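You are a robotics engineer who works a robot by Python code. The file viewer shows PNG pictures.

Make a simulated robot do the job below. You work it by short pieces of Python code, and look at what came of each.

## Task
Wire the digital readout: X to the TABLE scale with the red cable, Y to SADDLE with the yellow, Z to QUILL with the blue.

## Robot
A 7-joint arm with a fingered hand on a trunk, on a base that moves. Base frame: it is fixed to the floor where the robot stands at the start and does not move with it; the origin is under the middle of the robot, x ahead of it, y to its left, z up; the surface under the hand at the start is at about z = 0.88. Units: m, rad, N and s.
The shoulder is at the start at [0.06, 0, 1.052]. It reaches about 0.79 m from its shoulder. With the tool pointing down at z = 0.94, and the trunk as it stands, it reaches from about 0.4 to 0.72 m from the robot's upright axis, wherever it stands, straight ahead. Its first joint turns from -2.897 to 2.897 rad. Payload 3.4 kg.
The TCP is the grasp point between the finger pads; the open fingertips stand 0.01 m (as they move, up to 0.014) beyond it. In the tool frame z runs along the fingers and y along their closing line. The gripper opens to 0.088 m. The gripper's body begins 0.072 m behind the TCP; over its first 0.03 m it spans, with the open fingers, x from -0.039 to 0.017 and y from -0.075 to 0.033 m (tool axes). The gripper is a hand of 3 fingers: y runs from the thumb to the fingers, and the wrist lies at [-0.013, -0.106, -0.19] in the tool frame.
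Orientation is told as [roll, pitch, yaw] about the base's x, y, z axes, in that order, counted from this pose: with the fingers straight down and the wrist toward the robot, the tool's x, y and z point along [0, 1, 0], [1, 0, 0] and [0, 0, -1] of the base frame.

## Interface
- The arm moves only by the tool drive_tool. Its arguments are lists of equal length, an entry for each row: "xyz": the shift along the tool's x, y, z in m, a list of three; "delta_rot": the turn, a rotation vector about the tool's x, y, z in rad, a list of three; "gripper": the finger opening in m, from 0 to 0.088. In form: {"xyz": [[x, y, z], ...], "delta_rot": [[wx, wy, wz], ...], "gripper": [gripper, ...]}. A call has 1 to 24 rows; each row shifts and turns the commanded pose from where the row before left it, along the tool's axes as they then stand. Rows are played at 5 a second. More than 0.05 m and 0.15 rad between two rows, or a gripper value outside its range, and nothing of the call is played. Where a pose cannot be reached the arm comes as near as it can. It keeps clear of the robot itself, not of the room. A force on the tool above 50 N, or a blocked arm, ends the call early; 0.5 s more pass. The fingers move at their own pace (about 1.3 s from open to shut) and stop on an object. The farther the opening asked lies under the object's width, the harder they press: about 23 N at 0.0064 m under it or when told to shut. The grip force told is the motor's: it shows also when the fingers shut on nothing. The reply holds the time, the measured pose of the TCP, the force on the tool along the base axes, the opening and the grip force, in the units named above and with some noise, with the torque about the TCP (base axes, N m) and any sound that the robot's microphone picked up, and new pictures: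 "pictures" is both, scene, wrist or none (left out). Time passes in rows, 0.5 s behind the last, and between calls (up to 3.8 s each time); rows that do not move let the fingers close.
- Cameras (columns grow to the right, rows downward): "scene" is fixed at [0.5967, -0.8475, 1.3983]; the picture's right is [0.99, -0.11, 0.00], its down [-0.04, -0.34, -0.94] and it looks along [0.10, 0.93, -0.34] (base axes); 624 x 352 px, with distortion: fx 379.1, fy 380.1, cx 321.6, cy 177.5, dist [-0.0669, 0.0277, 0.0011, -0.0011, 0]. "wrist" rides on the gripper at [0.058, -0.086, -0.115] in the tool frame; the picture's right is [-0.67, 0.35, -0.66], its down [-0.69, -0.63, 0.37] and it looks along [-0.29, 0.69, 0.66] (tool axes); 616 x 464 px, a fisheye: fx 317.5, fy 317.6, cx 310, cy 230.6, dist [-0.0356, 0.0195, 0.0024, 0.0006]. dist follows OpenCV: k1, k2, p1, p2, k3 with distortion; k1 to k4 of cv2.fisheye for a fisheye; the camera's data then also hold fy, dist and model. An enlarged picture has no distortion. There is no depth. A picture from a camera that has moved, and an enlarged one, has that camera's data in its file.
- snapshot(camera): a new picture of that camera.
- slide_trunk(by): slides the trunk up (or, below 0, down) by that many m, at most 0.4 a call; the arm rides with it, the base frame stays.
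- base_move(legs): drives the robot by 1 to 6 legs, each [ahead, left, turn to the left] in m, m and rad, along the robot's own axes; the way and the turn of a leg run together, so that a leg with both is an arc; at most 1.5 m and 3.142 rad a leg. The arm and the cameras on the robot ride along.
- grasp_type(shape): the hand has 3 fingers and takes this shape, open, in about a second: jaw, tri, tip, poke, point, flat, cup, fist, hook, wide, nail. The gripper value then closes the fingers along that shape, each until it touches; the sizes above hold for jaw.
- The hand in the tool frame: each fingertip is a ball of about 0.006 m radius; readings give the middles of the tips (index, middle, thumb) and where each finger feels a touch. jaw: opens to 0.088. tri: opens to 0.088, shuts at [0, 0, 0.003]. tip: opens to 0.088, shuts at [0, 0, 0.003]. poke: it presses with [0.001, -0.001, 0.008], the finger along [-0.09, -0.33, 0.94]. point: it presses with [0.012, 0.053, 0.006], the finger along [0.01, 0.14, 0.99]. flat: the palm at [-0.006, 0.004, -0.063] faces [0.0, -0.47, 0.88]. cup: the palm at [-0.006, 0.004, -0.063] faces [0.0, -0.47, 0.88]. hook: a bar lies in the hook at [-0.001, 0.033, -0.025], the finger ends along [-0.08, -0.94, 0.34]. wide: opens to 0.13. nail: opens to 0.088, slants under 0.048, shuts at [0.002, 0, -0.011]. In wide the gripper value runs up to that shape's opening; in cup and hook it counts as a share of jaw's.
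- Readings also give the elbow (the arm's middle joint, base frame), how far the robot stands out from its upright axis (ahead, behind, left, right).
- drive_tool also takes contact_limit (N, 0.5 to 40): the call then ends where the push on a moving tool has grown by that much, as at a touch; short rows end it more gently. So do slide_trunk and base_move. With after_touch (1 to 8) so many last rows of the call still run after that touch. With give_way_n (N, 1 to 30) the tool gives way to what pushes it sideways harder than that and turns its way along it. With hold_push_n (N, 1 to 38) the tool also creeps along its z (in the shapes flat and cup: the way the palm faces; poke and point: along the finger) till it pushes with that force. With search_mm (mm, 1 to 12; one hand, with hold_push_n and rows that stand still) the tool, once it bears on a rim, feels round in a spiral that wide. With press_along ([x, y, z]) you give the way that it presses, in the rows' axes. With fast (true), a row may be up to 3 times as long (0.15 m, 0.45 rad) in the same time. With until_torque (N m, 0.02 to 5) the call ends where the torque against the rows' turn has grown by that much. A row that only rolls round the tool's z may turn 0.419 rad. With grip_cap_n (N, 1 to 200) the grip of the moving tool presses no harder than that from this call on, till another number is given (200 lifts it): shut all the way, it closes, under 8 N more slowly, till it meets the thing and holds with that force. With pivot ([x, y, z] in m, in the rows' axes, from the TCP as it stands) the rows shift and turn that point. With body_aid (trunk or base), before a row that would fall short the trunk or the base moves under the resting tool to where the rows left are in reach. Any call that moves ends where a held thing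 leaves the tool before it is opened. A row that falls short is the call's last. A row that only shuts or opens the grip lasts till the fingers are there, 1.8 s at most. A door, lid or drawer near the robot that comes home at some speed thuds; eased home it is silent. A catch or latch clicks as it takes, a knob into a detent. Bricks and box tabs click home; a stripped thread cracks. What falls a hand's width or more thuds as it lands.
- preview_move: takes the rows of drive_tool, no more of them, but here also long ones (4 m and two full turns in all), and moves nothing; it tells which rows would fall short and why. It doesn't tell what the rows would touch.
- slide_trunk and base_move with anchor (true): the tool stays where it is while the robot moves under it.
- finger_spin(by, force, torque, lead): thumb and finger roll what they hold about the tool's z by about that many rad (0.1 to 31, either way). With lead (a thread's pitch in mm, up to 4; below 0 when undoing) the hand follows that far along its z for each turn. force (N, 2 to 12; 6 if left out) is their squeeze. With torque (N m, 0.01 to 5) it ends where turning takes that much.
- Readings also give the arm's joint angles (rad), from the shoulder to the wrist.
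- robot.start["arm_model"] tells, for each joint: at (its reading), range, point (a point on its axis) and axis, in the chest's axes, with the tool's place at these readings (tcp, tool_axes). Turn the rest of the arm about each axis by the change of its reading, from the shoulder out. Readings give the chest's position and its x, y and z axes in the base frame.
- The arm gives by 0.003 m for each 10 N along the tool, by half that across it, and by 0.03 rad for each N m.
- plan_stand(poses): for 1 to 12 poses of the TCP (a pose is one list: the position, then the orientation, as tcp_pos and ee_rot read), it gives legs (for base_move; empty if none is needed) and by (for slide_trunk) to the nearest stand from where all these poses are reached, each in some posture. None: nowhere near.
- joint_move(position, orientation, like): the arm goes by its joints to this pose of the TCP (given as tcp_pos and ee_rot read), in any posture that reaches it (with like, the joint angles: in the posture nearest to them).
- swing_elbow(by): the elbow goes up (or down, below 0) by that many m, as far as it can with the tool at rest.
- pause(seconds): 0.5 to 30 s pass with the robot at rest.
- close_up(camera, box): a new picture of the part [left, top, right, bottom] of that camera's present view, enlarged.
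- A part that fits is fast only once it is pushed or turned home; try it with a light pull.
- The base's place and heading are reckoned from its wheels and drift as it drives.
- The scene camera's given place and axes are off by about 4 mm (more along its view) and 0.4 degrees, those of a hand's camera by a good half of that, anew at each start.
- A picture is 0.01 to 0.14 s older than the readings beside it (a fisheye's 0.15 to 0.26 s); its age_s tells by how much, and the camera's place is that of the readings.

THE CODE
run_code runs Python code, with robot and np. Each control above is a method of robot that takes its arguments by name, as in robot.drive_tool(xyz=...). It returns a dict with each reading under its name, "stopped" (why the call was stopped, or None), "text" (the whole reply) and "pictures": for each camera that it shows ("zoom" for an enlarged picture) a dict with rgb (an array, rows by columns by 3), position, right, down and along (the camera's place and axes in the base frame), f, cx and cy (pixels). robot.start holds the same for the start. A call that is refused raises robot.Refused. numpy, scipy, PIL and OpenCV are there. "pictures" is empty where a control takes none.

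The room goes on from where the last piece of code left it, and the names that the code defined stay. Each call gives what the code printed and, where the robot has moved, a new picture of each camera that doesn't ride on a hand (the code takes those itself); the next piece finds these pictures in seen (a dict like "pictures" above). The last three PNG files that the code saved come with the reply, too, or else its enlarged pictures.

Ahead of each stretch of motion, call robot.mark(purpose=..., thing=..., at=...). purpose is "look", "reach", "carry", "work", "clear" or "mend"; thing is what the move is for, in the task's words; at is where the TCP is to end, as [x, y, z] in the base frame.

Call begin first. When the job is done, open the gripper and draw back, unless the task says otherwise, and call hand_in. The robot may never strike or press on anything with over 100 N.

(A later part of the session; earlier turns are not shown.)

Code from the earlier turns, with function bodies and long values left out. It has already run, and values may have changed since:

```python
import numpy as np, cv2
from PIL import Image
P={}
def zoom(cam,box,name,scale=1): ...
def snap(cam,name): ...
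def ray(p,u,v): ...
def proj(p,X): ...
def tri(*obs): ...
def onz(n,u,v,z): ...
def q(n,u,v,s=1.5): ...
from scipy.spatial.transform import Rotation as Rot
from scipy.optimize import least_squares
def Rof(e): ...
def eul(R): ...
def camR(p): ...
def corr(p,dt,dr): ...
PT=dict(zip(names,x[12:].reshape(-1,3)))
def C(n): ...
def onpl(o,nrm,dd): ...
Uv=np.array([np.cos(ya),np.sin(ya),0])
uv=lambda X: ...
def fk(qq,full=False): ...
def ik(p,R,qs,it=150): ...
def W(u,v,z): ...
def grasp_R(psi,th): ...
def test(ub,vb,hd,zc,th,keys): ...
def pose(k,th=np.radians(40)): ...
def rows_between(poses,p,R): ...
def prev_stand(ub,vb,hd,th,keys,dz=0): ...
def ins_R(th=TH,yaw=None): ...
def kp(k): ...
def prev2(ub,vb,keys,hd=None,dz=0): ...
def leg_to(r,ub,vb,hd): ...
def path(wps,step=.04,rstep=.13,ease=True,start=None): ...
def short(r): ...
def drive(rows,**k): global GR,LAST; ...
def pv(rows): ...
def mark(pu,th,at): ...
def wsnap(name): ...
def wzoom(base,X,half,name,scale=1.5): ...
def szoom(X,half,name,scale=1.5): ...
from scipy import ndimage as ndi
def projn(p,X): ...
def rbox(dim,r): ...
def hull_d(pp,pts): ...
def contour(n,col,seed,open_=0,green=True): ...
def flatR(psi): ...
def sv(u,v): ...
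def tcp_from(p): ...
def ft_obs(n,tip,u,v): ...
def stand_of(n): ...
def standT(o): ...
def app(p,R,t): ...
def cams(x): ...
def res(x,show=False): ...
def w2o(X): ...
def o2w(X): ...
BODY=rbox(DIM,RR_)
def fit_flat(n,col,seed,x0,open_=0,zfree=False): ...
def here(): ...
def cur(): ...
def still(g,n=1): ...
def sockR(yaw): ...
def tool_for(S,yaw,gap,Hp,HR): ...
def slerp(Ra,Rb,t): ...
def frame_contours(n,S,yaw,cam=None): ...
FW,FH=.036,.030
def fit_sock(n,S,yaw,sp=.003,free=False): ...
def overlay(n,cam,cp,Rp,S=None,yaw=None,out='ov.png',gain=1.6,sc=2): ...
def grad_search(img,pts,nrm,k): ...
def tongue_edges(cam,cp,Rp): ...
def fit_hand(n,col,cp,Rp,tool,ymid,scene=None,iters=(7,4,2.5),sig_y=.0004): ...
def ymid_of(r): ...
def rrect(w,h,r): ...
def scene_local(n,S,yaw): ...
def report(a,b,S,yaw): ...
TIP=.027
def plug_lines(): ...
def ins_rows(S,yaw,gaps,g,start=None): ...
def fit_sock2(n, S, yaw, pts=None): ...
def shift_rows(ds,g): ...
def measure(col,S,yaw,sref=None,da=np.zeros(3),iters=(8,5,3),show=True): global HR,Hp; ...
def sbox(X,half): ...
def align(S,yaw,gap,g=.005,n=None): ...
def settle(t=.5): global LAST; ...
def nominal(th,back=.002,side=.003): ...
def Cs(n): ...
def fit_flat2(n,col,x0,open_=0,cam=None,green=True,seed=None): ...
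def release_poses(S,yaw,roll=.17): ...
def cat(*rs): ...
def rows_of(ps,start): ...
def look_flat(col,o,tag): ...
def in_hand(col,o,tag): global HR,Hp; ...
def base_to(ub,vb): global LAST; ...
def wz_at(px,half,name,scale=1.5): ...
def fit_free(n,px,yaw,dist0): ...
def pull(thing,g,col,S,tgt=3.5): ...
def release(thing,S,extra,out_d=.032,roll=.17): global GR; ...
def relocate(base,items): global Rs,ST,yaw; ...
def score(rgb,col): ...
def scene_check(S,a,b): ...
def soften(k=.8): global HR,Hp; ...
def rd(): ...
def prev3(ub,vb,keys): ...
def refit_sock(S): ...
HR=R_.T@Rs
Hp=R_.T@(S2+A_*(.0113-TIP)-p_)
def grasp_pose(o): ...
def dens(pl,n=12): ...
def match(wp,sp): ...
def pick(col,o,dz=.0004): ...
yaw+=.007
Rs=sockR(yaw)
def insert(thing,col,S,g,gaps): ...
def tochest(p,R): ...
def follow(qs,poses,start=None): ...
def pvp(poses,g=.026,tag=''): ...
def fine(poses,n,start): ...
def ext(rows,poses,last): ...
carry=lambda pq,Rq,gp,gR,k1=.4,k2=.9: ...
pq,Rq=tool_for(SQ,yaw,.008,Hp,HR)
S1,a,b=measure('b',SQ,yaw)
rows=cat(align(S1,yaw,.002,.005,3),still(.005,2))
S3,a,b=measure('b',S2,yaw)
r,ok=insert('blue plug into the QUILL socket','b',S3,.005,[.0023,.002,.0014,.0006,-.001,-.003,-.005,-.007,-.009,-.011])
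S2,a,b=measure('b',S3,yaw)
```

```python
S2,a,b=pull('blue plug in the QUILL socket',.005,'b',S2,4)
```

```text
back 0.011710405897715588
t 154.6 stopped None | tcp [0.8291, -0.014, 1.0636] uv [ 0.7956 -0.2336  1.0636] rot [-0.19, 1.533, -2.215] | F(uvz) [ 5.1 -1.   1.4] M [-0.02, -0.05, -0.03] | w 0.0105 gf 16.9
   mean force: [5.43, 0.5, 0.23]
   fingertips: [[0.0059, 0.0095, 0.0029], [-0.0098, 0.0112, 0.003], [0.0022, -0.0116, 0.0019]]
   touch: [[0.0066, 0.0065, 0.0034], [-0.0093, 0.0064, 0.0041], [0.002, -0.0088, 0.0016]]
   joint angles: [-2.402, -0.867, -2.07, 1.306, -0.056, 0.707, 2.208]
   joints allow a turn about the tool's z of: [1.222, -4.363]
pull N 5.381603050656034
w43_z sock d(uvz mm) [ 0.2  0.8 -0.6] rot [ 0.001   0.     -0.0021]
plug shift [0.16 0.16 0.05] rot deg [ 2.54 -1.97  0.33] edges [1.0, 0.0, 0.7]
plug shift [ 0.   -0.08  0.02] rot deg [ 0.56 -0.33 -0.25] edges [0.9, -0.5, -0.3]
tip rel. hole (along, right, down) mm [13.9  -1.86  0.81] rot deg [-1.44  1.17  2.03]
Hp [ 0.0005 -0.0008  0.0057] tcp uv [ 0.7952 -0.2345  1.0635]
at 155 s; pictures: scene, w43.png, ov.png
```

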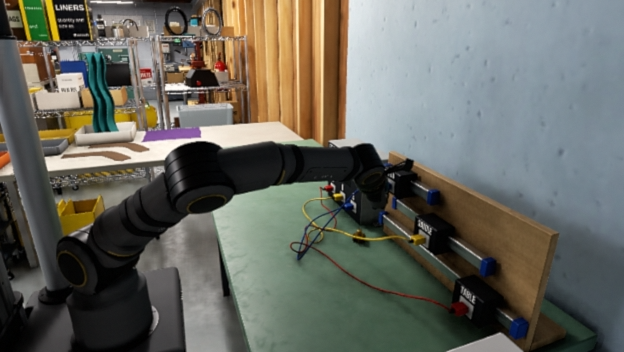

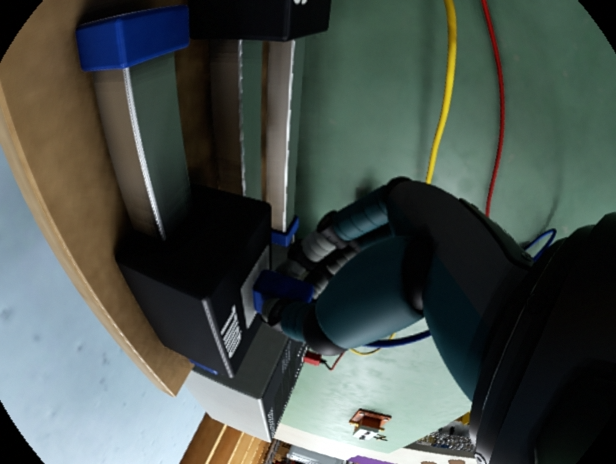

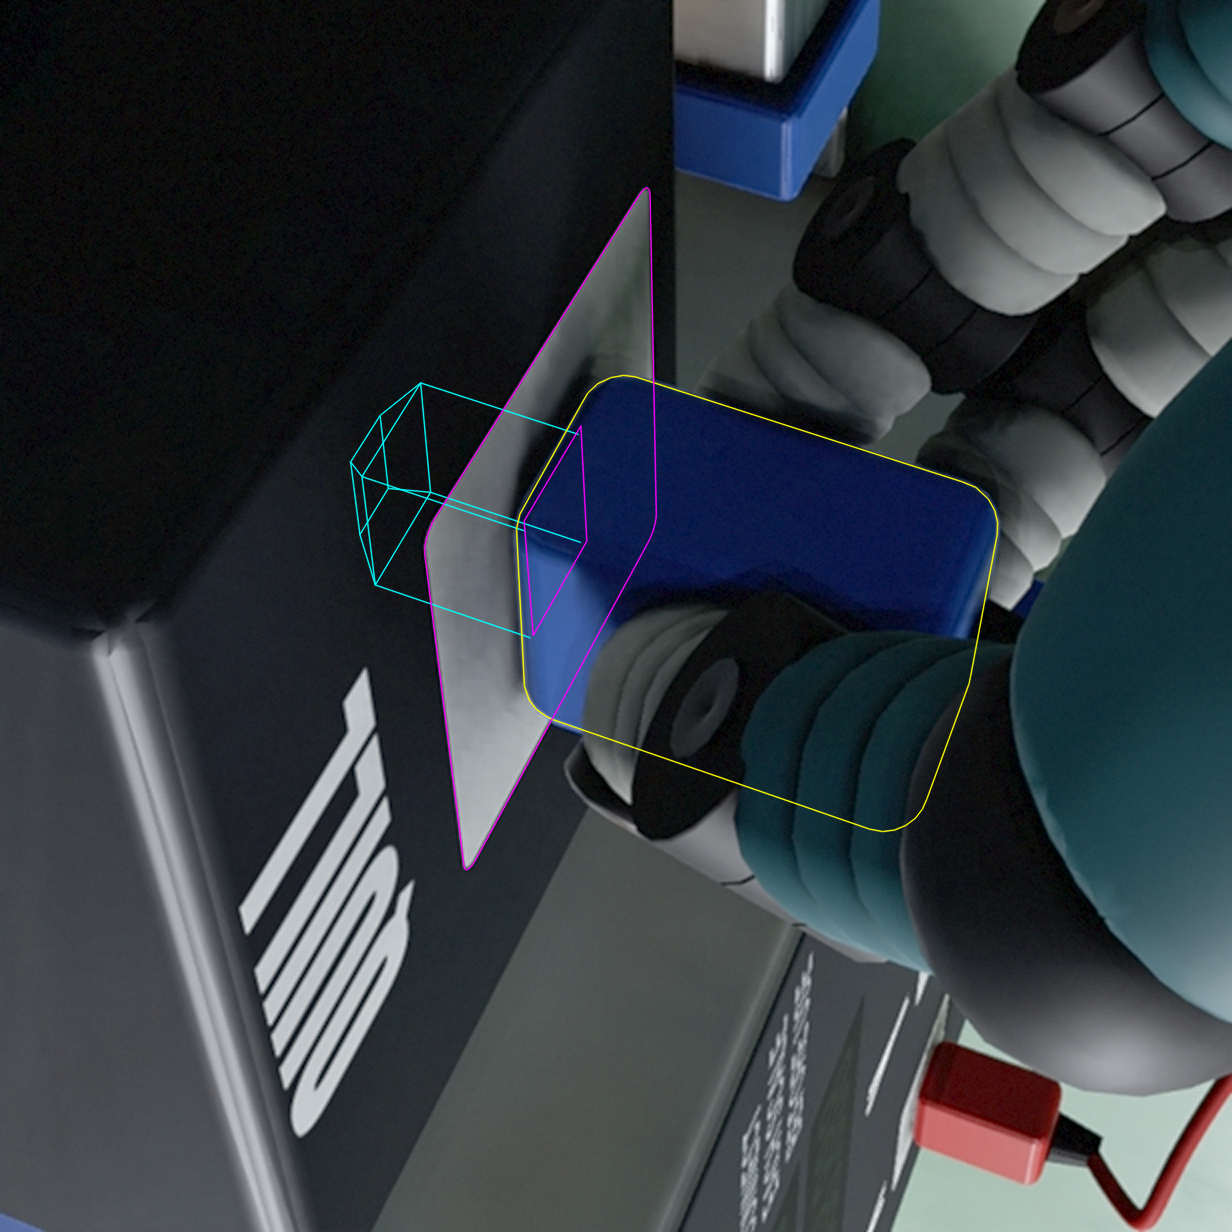

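```python
ex=lambda p,R:[(p+W(-.016,-.026,.012),R,.034),(p+W(-.09,-.06,.06),R,.06),(p+W(-.19,-.065,.10),R,.088)]
st0=cur();rel,out=release_poses(S2,yaw,.05);pr,Rr,_=rel[-1];GR=.022
wps=[(pr+out*.032,Rr,.024)]+ex(pr+out*.032,Rr)
rows=cat(rows_of(rel,st0),path(wps,step=.025,start=(pr,Rr)))
t=robot.preview_move(**rows)['text'].split('\n')[0];print(len(rows['xyz']),t,uv(wps[-1][0]))
assert 'every row' in t
mark('clear','blue plug in the QUILL socket',wps[-1][0])
r=drive(rows)
snap('wrist','wend')
zoom('scene',[275,150,500,335],'send',1.5)
```

```text
16 every row is in reach [ 0.5915 -0.3278  1.1657]
t 159.0 stopped None | tcp [0.6536, -0.158, 1.1657] uv [ 0.5882 -0.3258  1.1657] rot [0.334, 1.489, -1.689] | F(uvz) [0.2 0.1 0.3] M [0.0, 0.01, 0.03] | w 0.0827 gf 0.0
   fingertips: [[0.0053, 0.0494, 0.002], [-0.0106, 0.0506, 0.0037], [0.0008, -0.0496, 0.0008]]
   joint angles: [-1.037, -0.564, -1.134, 1.923, 0.218, 0.972, 2.026]
   joints allow a turn about the tool's z of: [1.745, -6.283]
at 159 s; pictures: scene, wend.png, send.png
```

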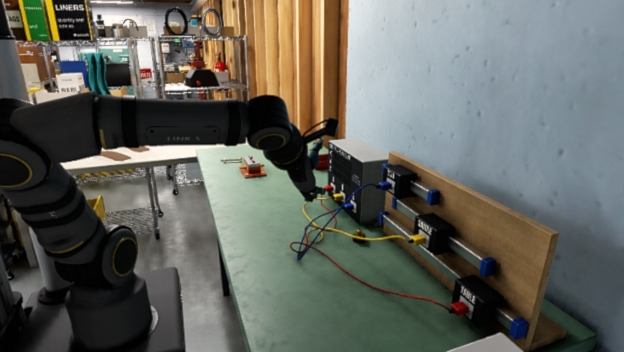

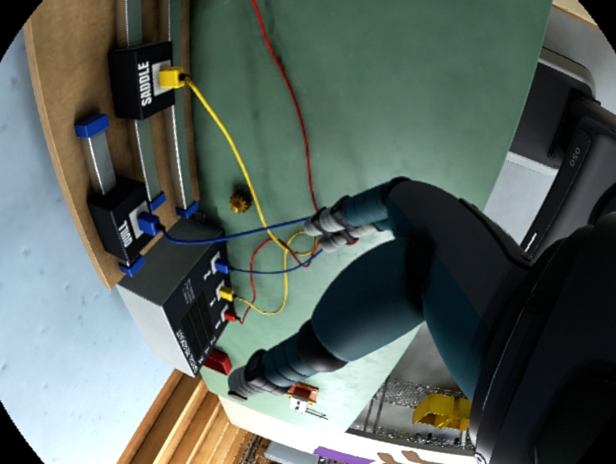

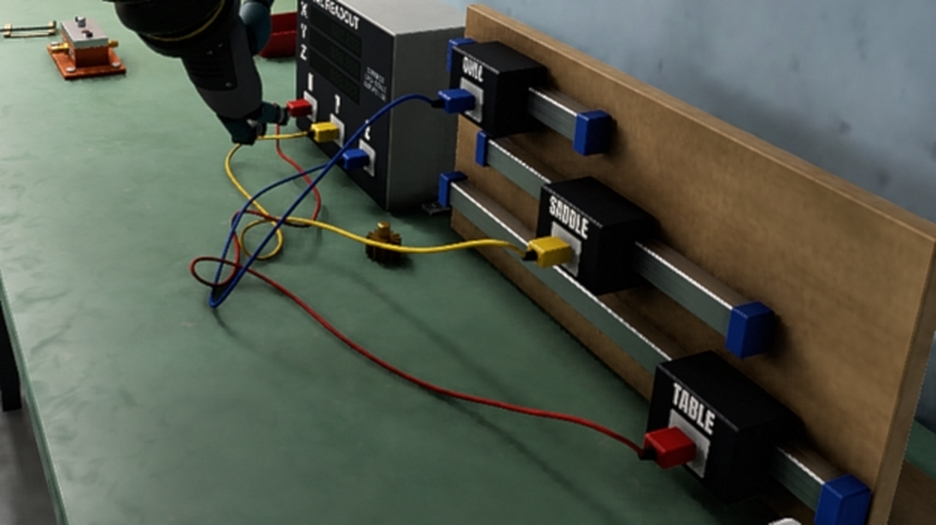

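```python
ims=[]
for k in ['X','Y','Z','T','S','Q']:
    h={'T':15,'S':12}.get(k,9)
    u,v=proj(C('s0'),PT[k]-Uv*.008);p=robot.close_up(camera='scene',box=[int(u-h*1.5),int(v-h),int(u+h*1.5),int(v+h)])['pictures']['zoom']
    ims.append(np.clip(np.array(Image.fromarray(p['rgb']).resize((480,320),Image.LANCZOS))*1.25,0,255).astype(np.uint8))
Image.fromarray(np.vstack([np.hstack(ims[:3]),np.hstack(ims[3:])])).save('six.png')
now=robot.snapshot(camera='scene')['pictures']['scene']['rgb'];st=robot.start['pictures']['scene']['rgb']
Image.fromarray(np.vstack([st[110:,190:],now[110:,190:]])).resize((434*3,484*3),Image.LANCZOS).save('cmp.png')
zoom('wrist',[165,225,275,385],'wfin',1.5)
```

```text
at 159 s; pictures: six.png, cmp.png, wfin.png
```

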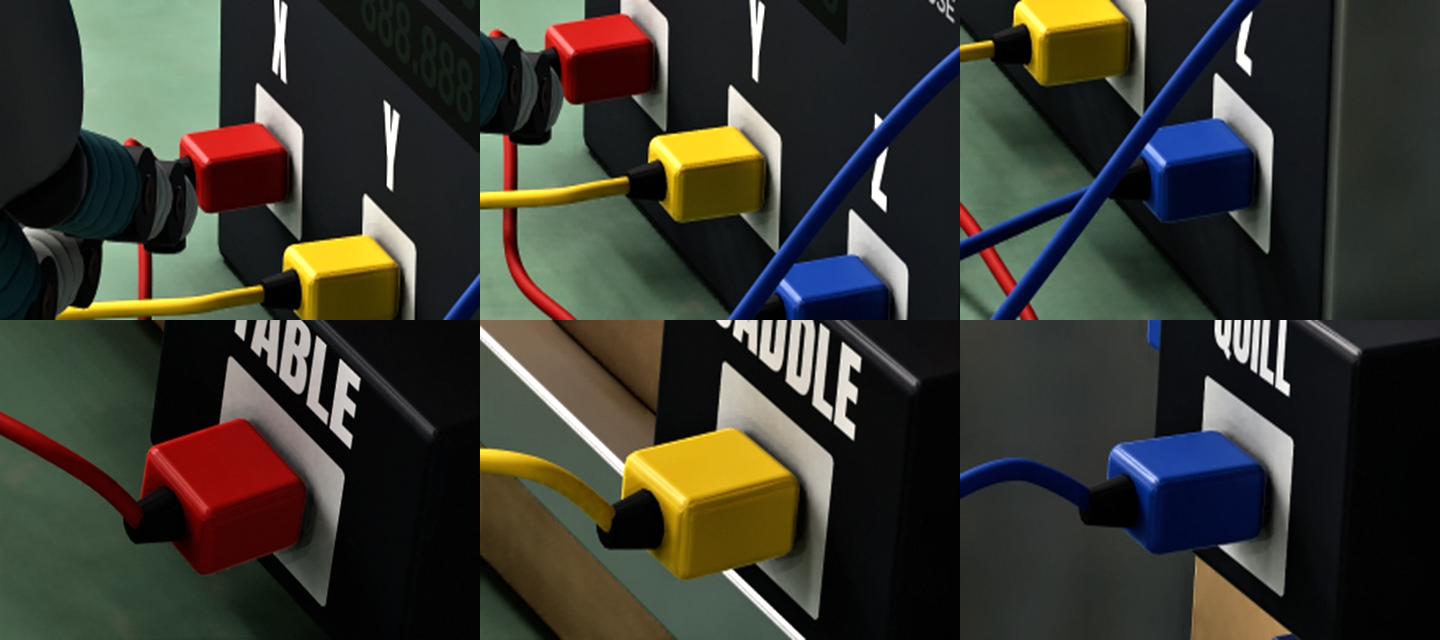

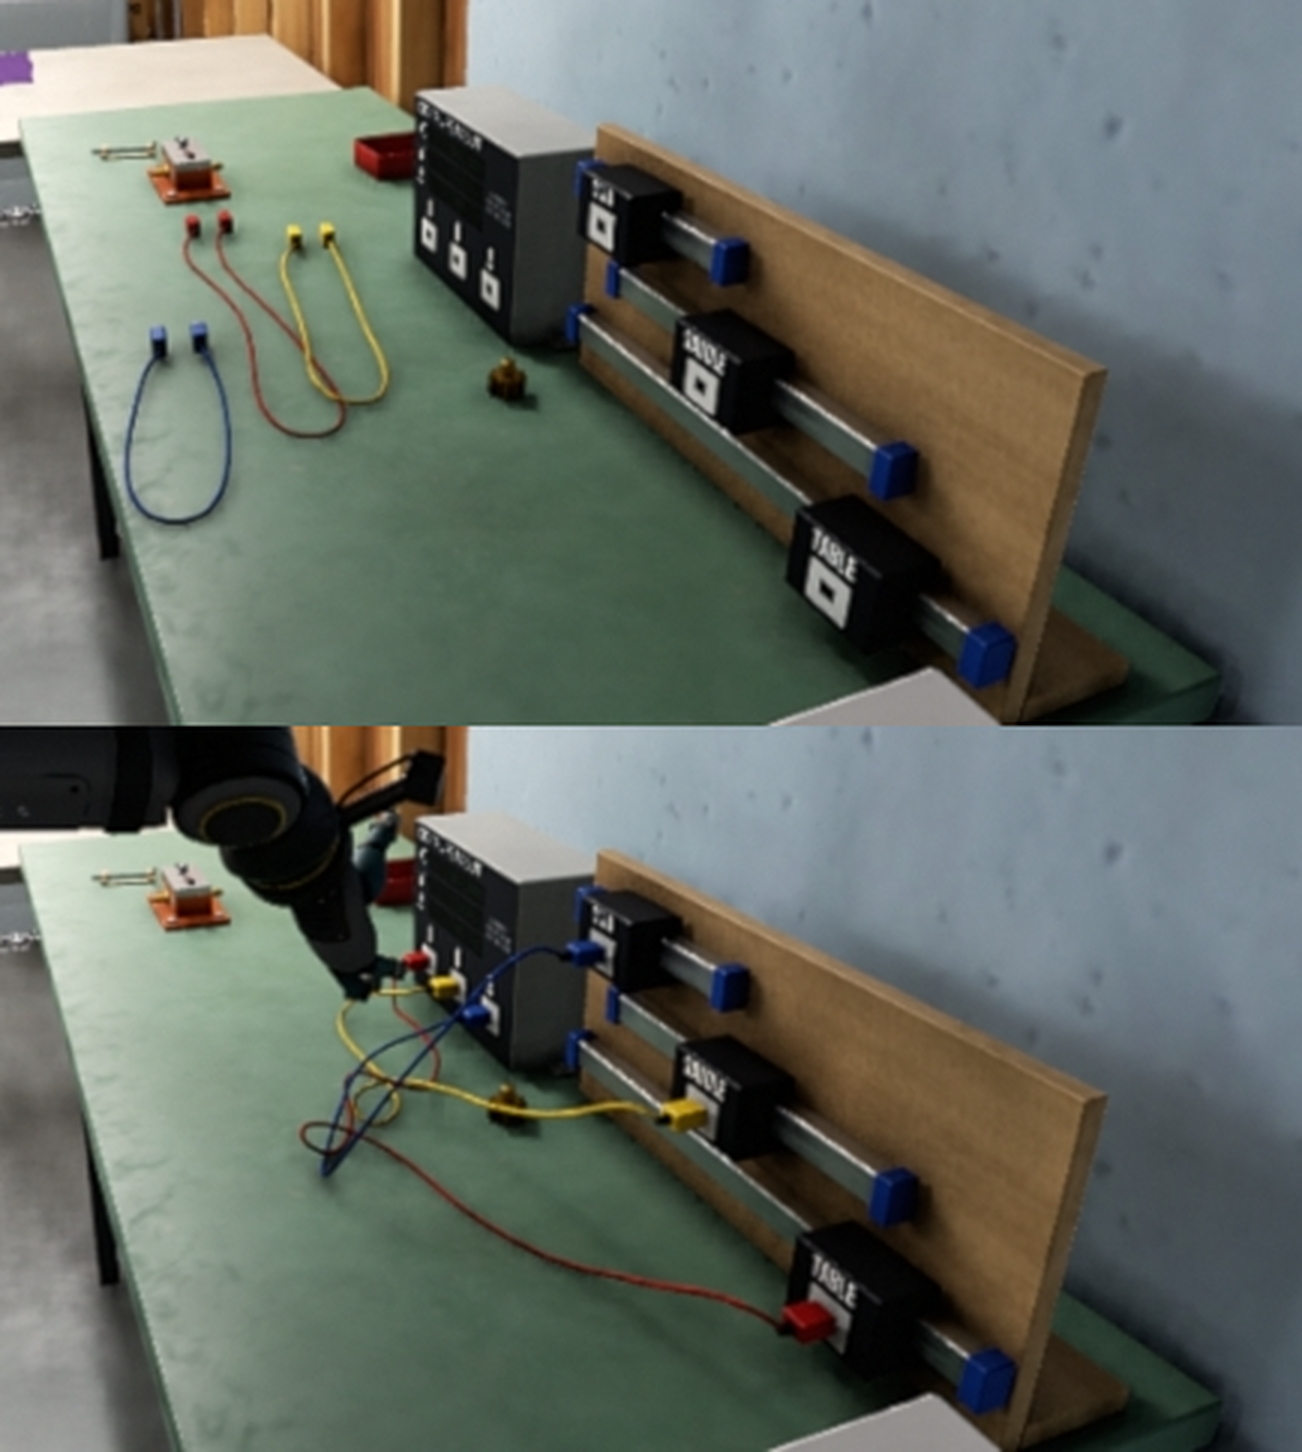

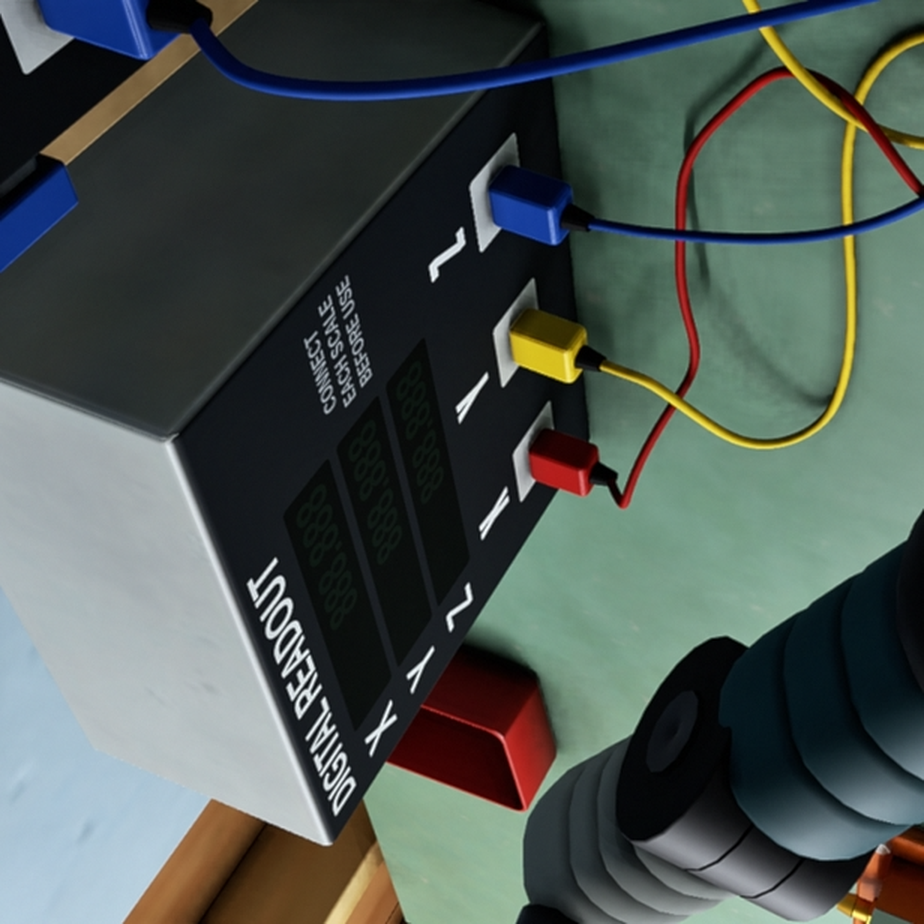

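```python
zoom('wrist',[140,50,210,110],'wsad',1.5)
szoom(PT['S']-Uv*.008,10,'ssad')
```

```text
at 159 s; pictures: wsad.png, ssad.png
```

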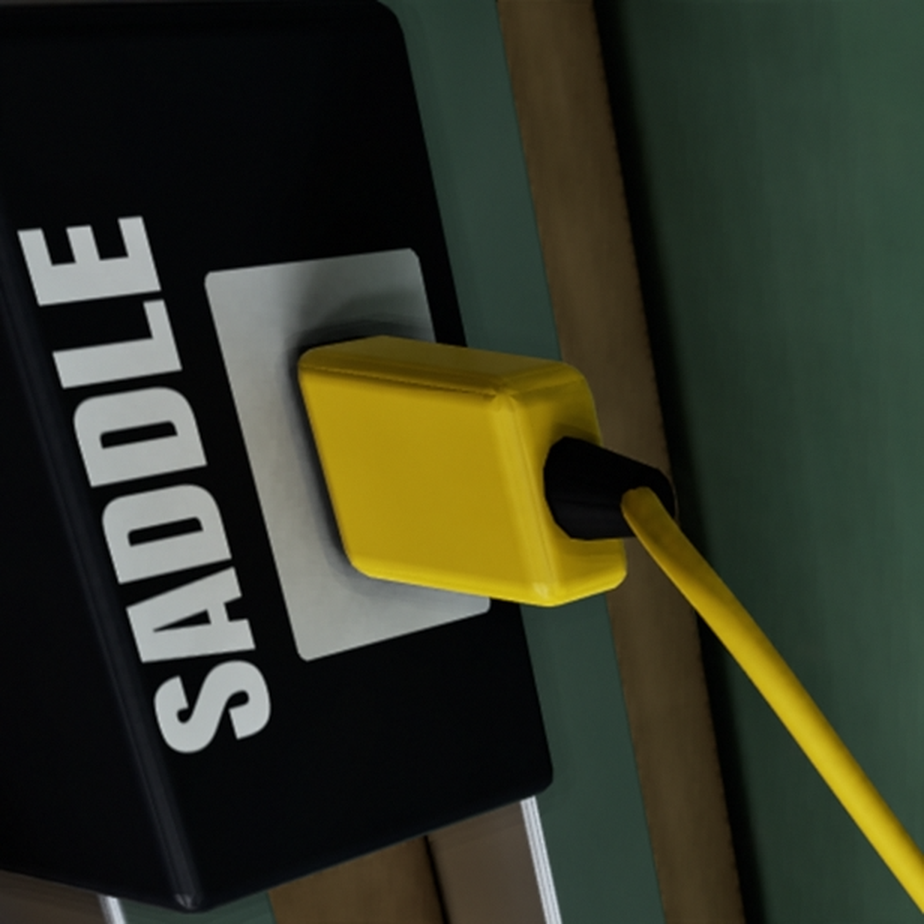

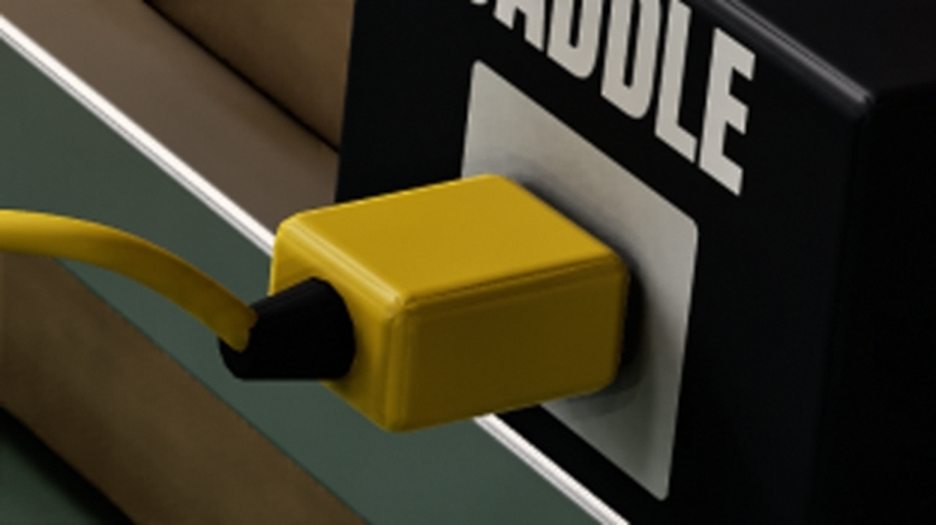

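```python
tiles=[]
for k,col in [('X','r'),('Y','y'),('Z','b'),('T','r'),('S','y'),('Q','b')]:
    h={'T':15,'S':11}.get(k,8);n='sf'+k;S=w2o(PT[k])
    u,v=proj(C('s0'),PT[k]-Uv*.008);P[n]=robot.close_up(camera='scene',box=[int(u-h*1.6),int(v-h),int(u+h*1.6),int(v+h)])['pictures']['zoom']
    try:
        cam=Cs(n);g=ndi.gaussian_filter(P[n]['rgb'].astype(float),(.6,.6,0));grey=(g.min(2)>55)&((g.max(2)-g.min(2))<.22*g.max(2))
        # plate: right-hand outline only (right edge, top right and bottom right), found as grey against black
        sd=projn(cam,S+Rs[:,1]*.015)[0].round().astype(int);lab,_=ndi.label(grey);m=lab==lab[sd[1],sd[0]]
        c=max(cv2.findContours(m.astype(np.uint8),cv2.RETR_EXTERNAL,cv2.CHAIN_APPROX_NONE)[0],key=len)[:,0,:].astype(float)
        F=projn(cam,rrect(FW,FH,.0015)@Rs.T+S);o=np.zeros(2)
        for th in(14,6,3):
            cc=c[np.abs(hull_d(F+o,c))<th];o=least_squares(lambda o:hull_d(F+o,cc),o,loss='soft_l1').x
        cam['cx']+=o[0];cam['cy']+=o[1]
        c0=S-Rs[:,0]*(TIP-.013);co=contour(n,col,projn(cam,c0-Rs[:,2]*.0075)[0],9,False)
        def f(x):
            d=hull_d(projn(cam,BODY@(Rs@Rot.from_rotvec(x[3:]).as_matrix()).T+c0+Rs@x[:3]),co);return np.r_[np.sign(d)*np.sqrt(np.log1p((d/1.5)**2)),x[1:3]/.0001,x[3:]/.01]
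        x=least_squares(f,np.zeros(6),x_scale=[.001]*3+[.03]*3).x
        print(k,'plate shift px',o.round(1),'depth mm %.1f'%(13+x[0]*1000),(x[1:3]*1000).round(1),np.degrees(x[3:]).round(1))
        overlay(n,cam,c0,Rs,S,yaw,'t.png',sc=1);tiles.append(np.array(Image.open('t.png').resize((520,325))))
    except Exception as e: print(k,'fit failed',repr(e));tiles.append(np.array(Image.fromarray(P[n]['rgb']).resize((520,325))))
Image.fromarray(np.vstack([np.hstack(tiles[:3]),np.hstack(tiles[3:])])).save('six2.png')
```

```text
X plate shift px [ 2.6 -0.5] depth mm 12.7 [-0.  -0.1] [ 1.   0.4 -0.1]
Y plate shift px [-0.2 -0.3] depth mm 12.3 [-0.2 -0.5] [ 0.8 -0.9  0.4]
Z plate shift px [0. 0.] depth mm 13.0 [-0.1 -0.2] [ 0.3  0.  -0.1]
T plate shift px [0. 0.] depth mm 13.7 [0.8 0.8] [ 0.5 -0.4  0.8]
S plate shift px [0. 0.] depth mm 13.6 [0.5 0.8] [-0.3 -0.3 -0.5]
Q plate shift px [0.6 0.2] depth mm 12.6 [-0.2 -0.5] [ 0.7 -0.3  0.2]
at 159 s; pictures: t.png, six2.png
```

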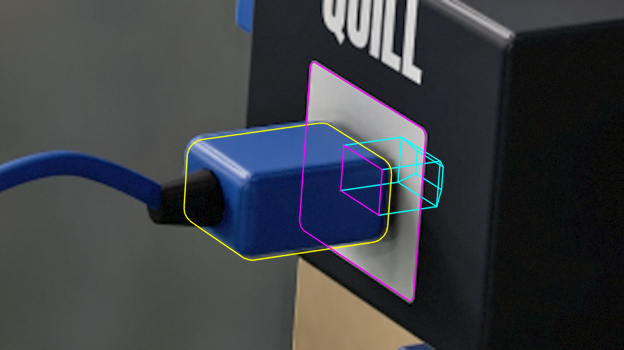

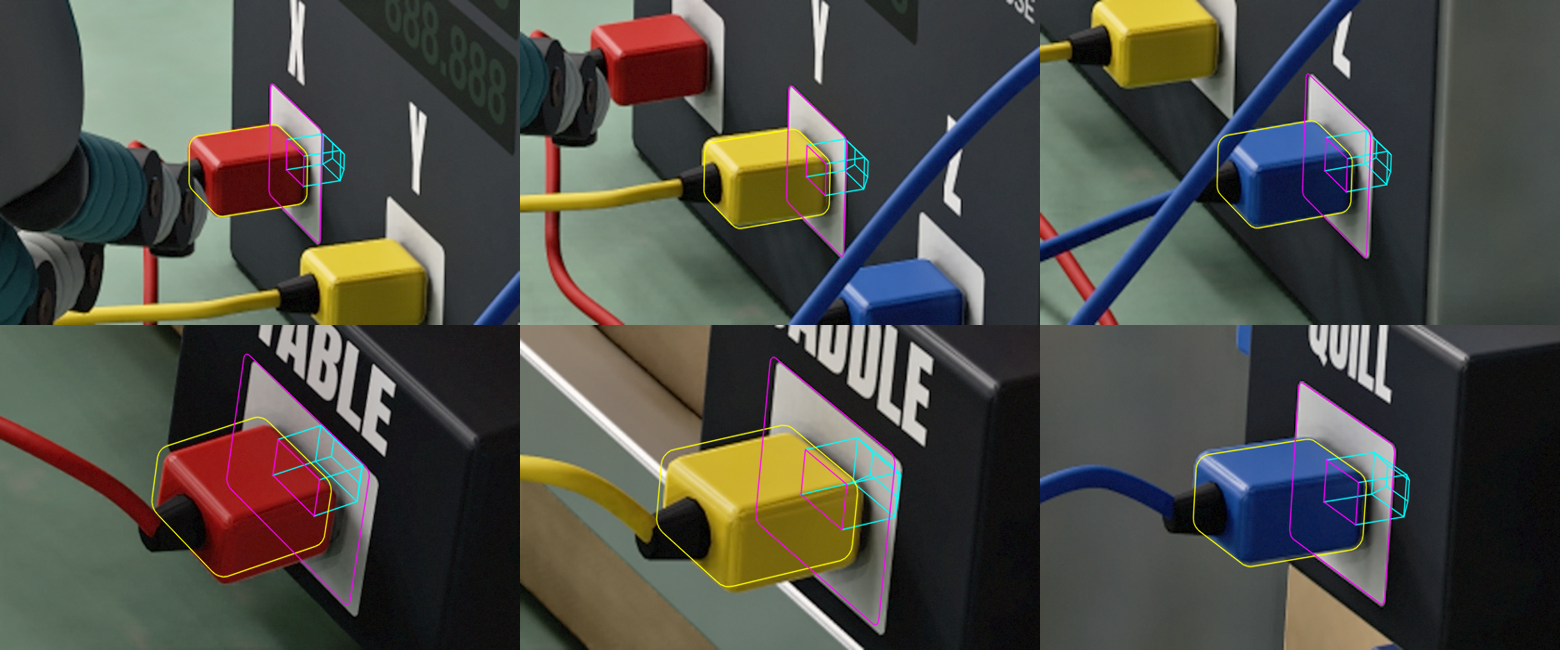

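Request:
hand_in()

```text
Handed in.
```

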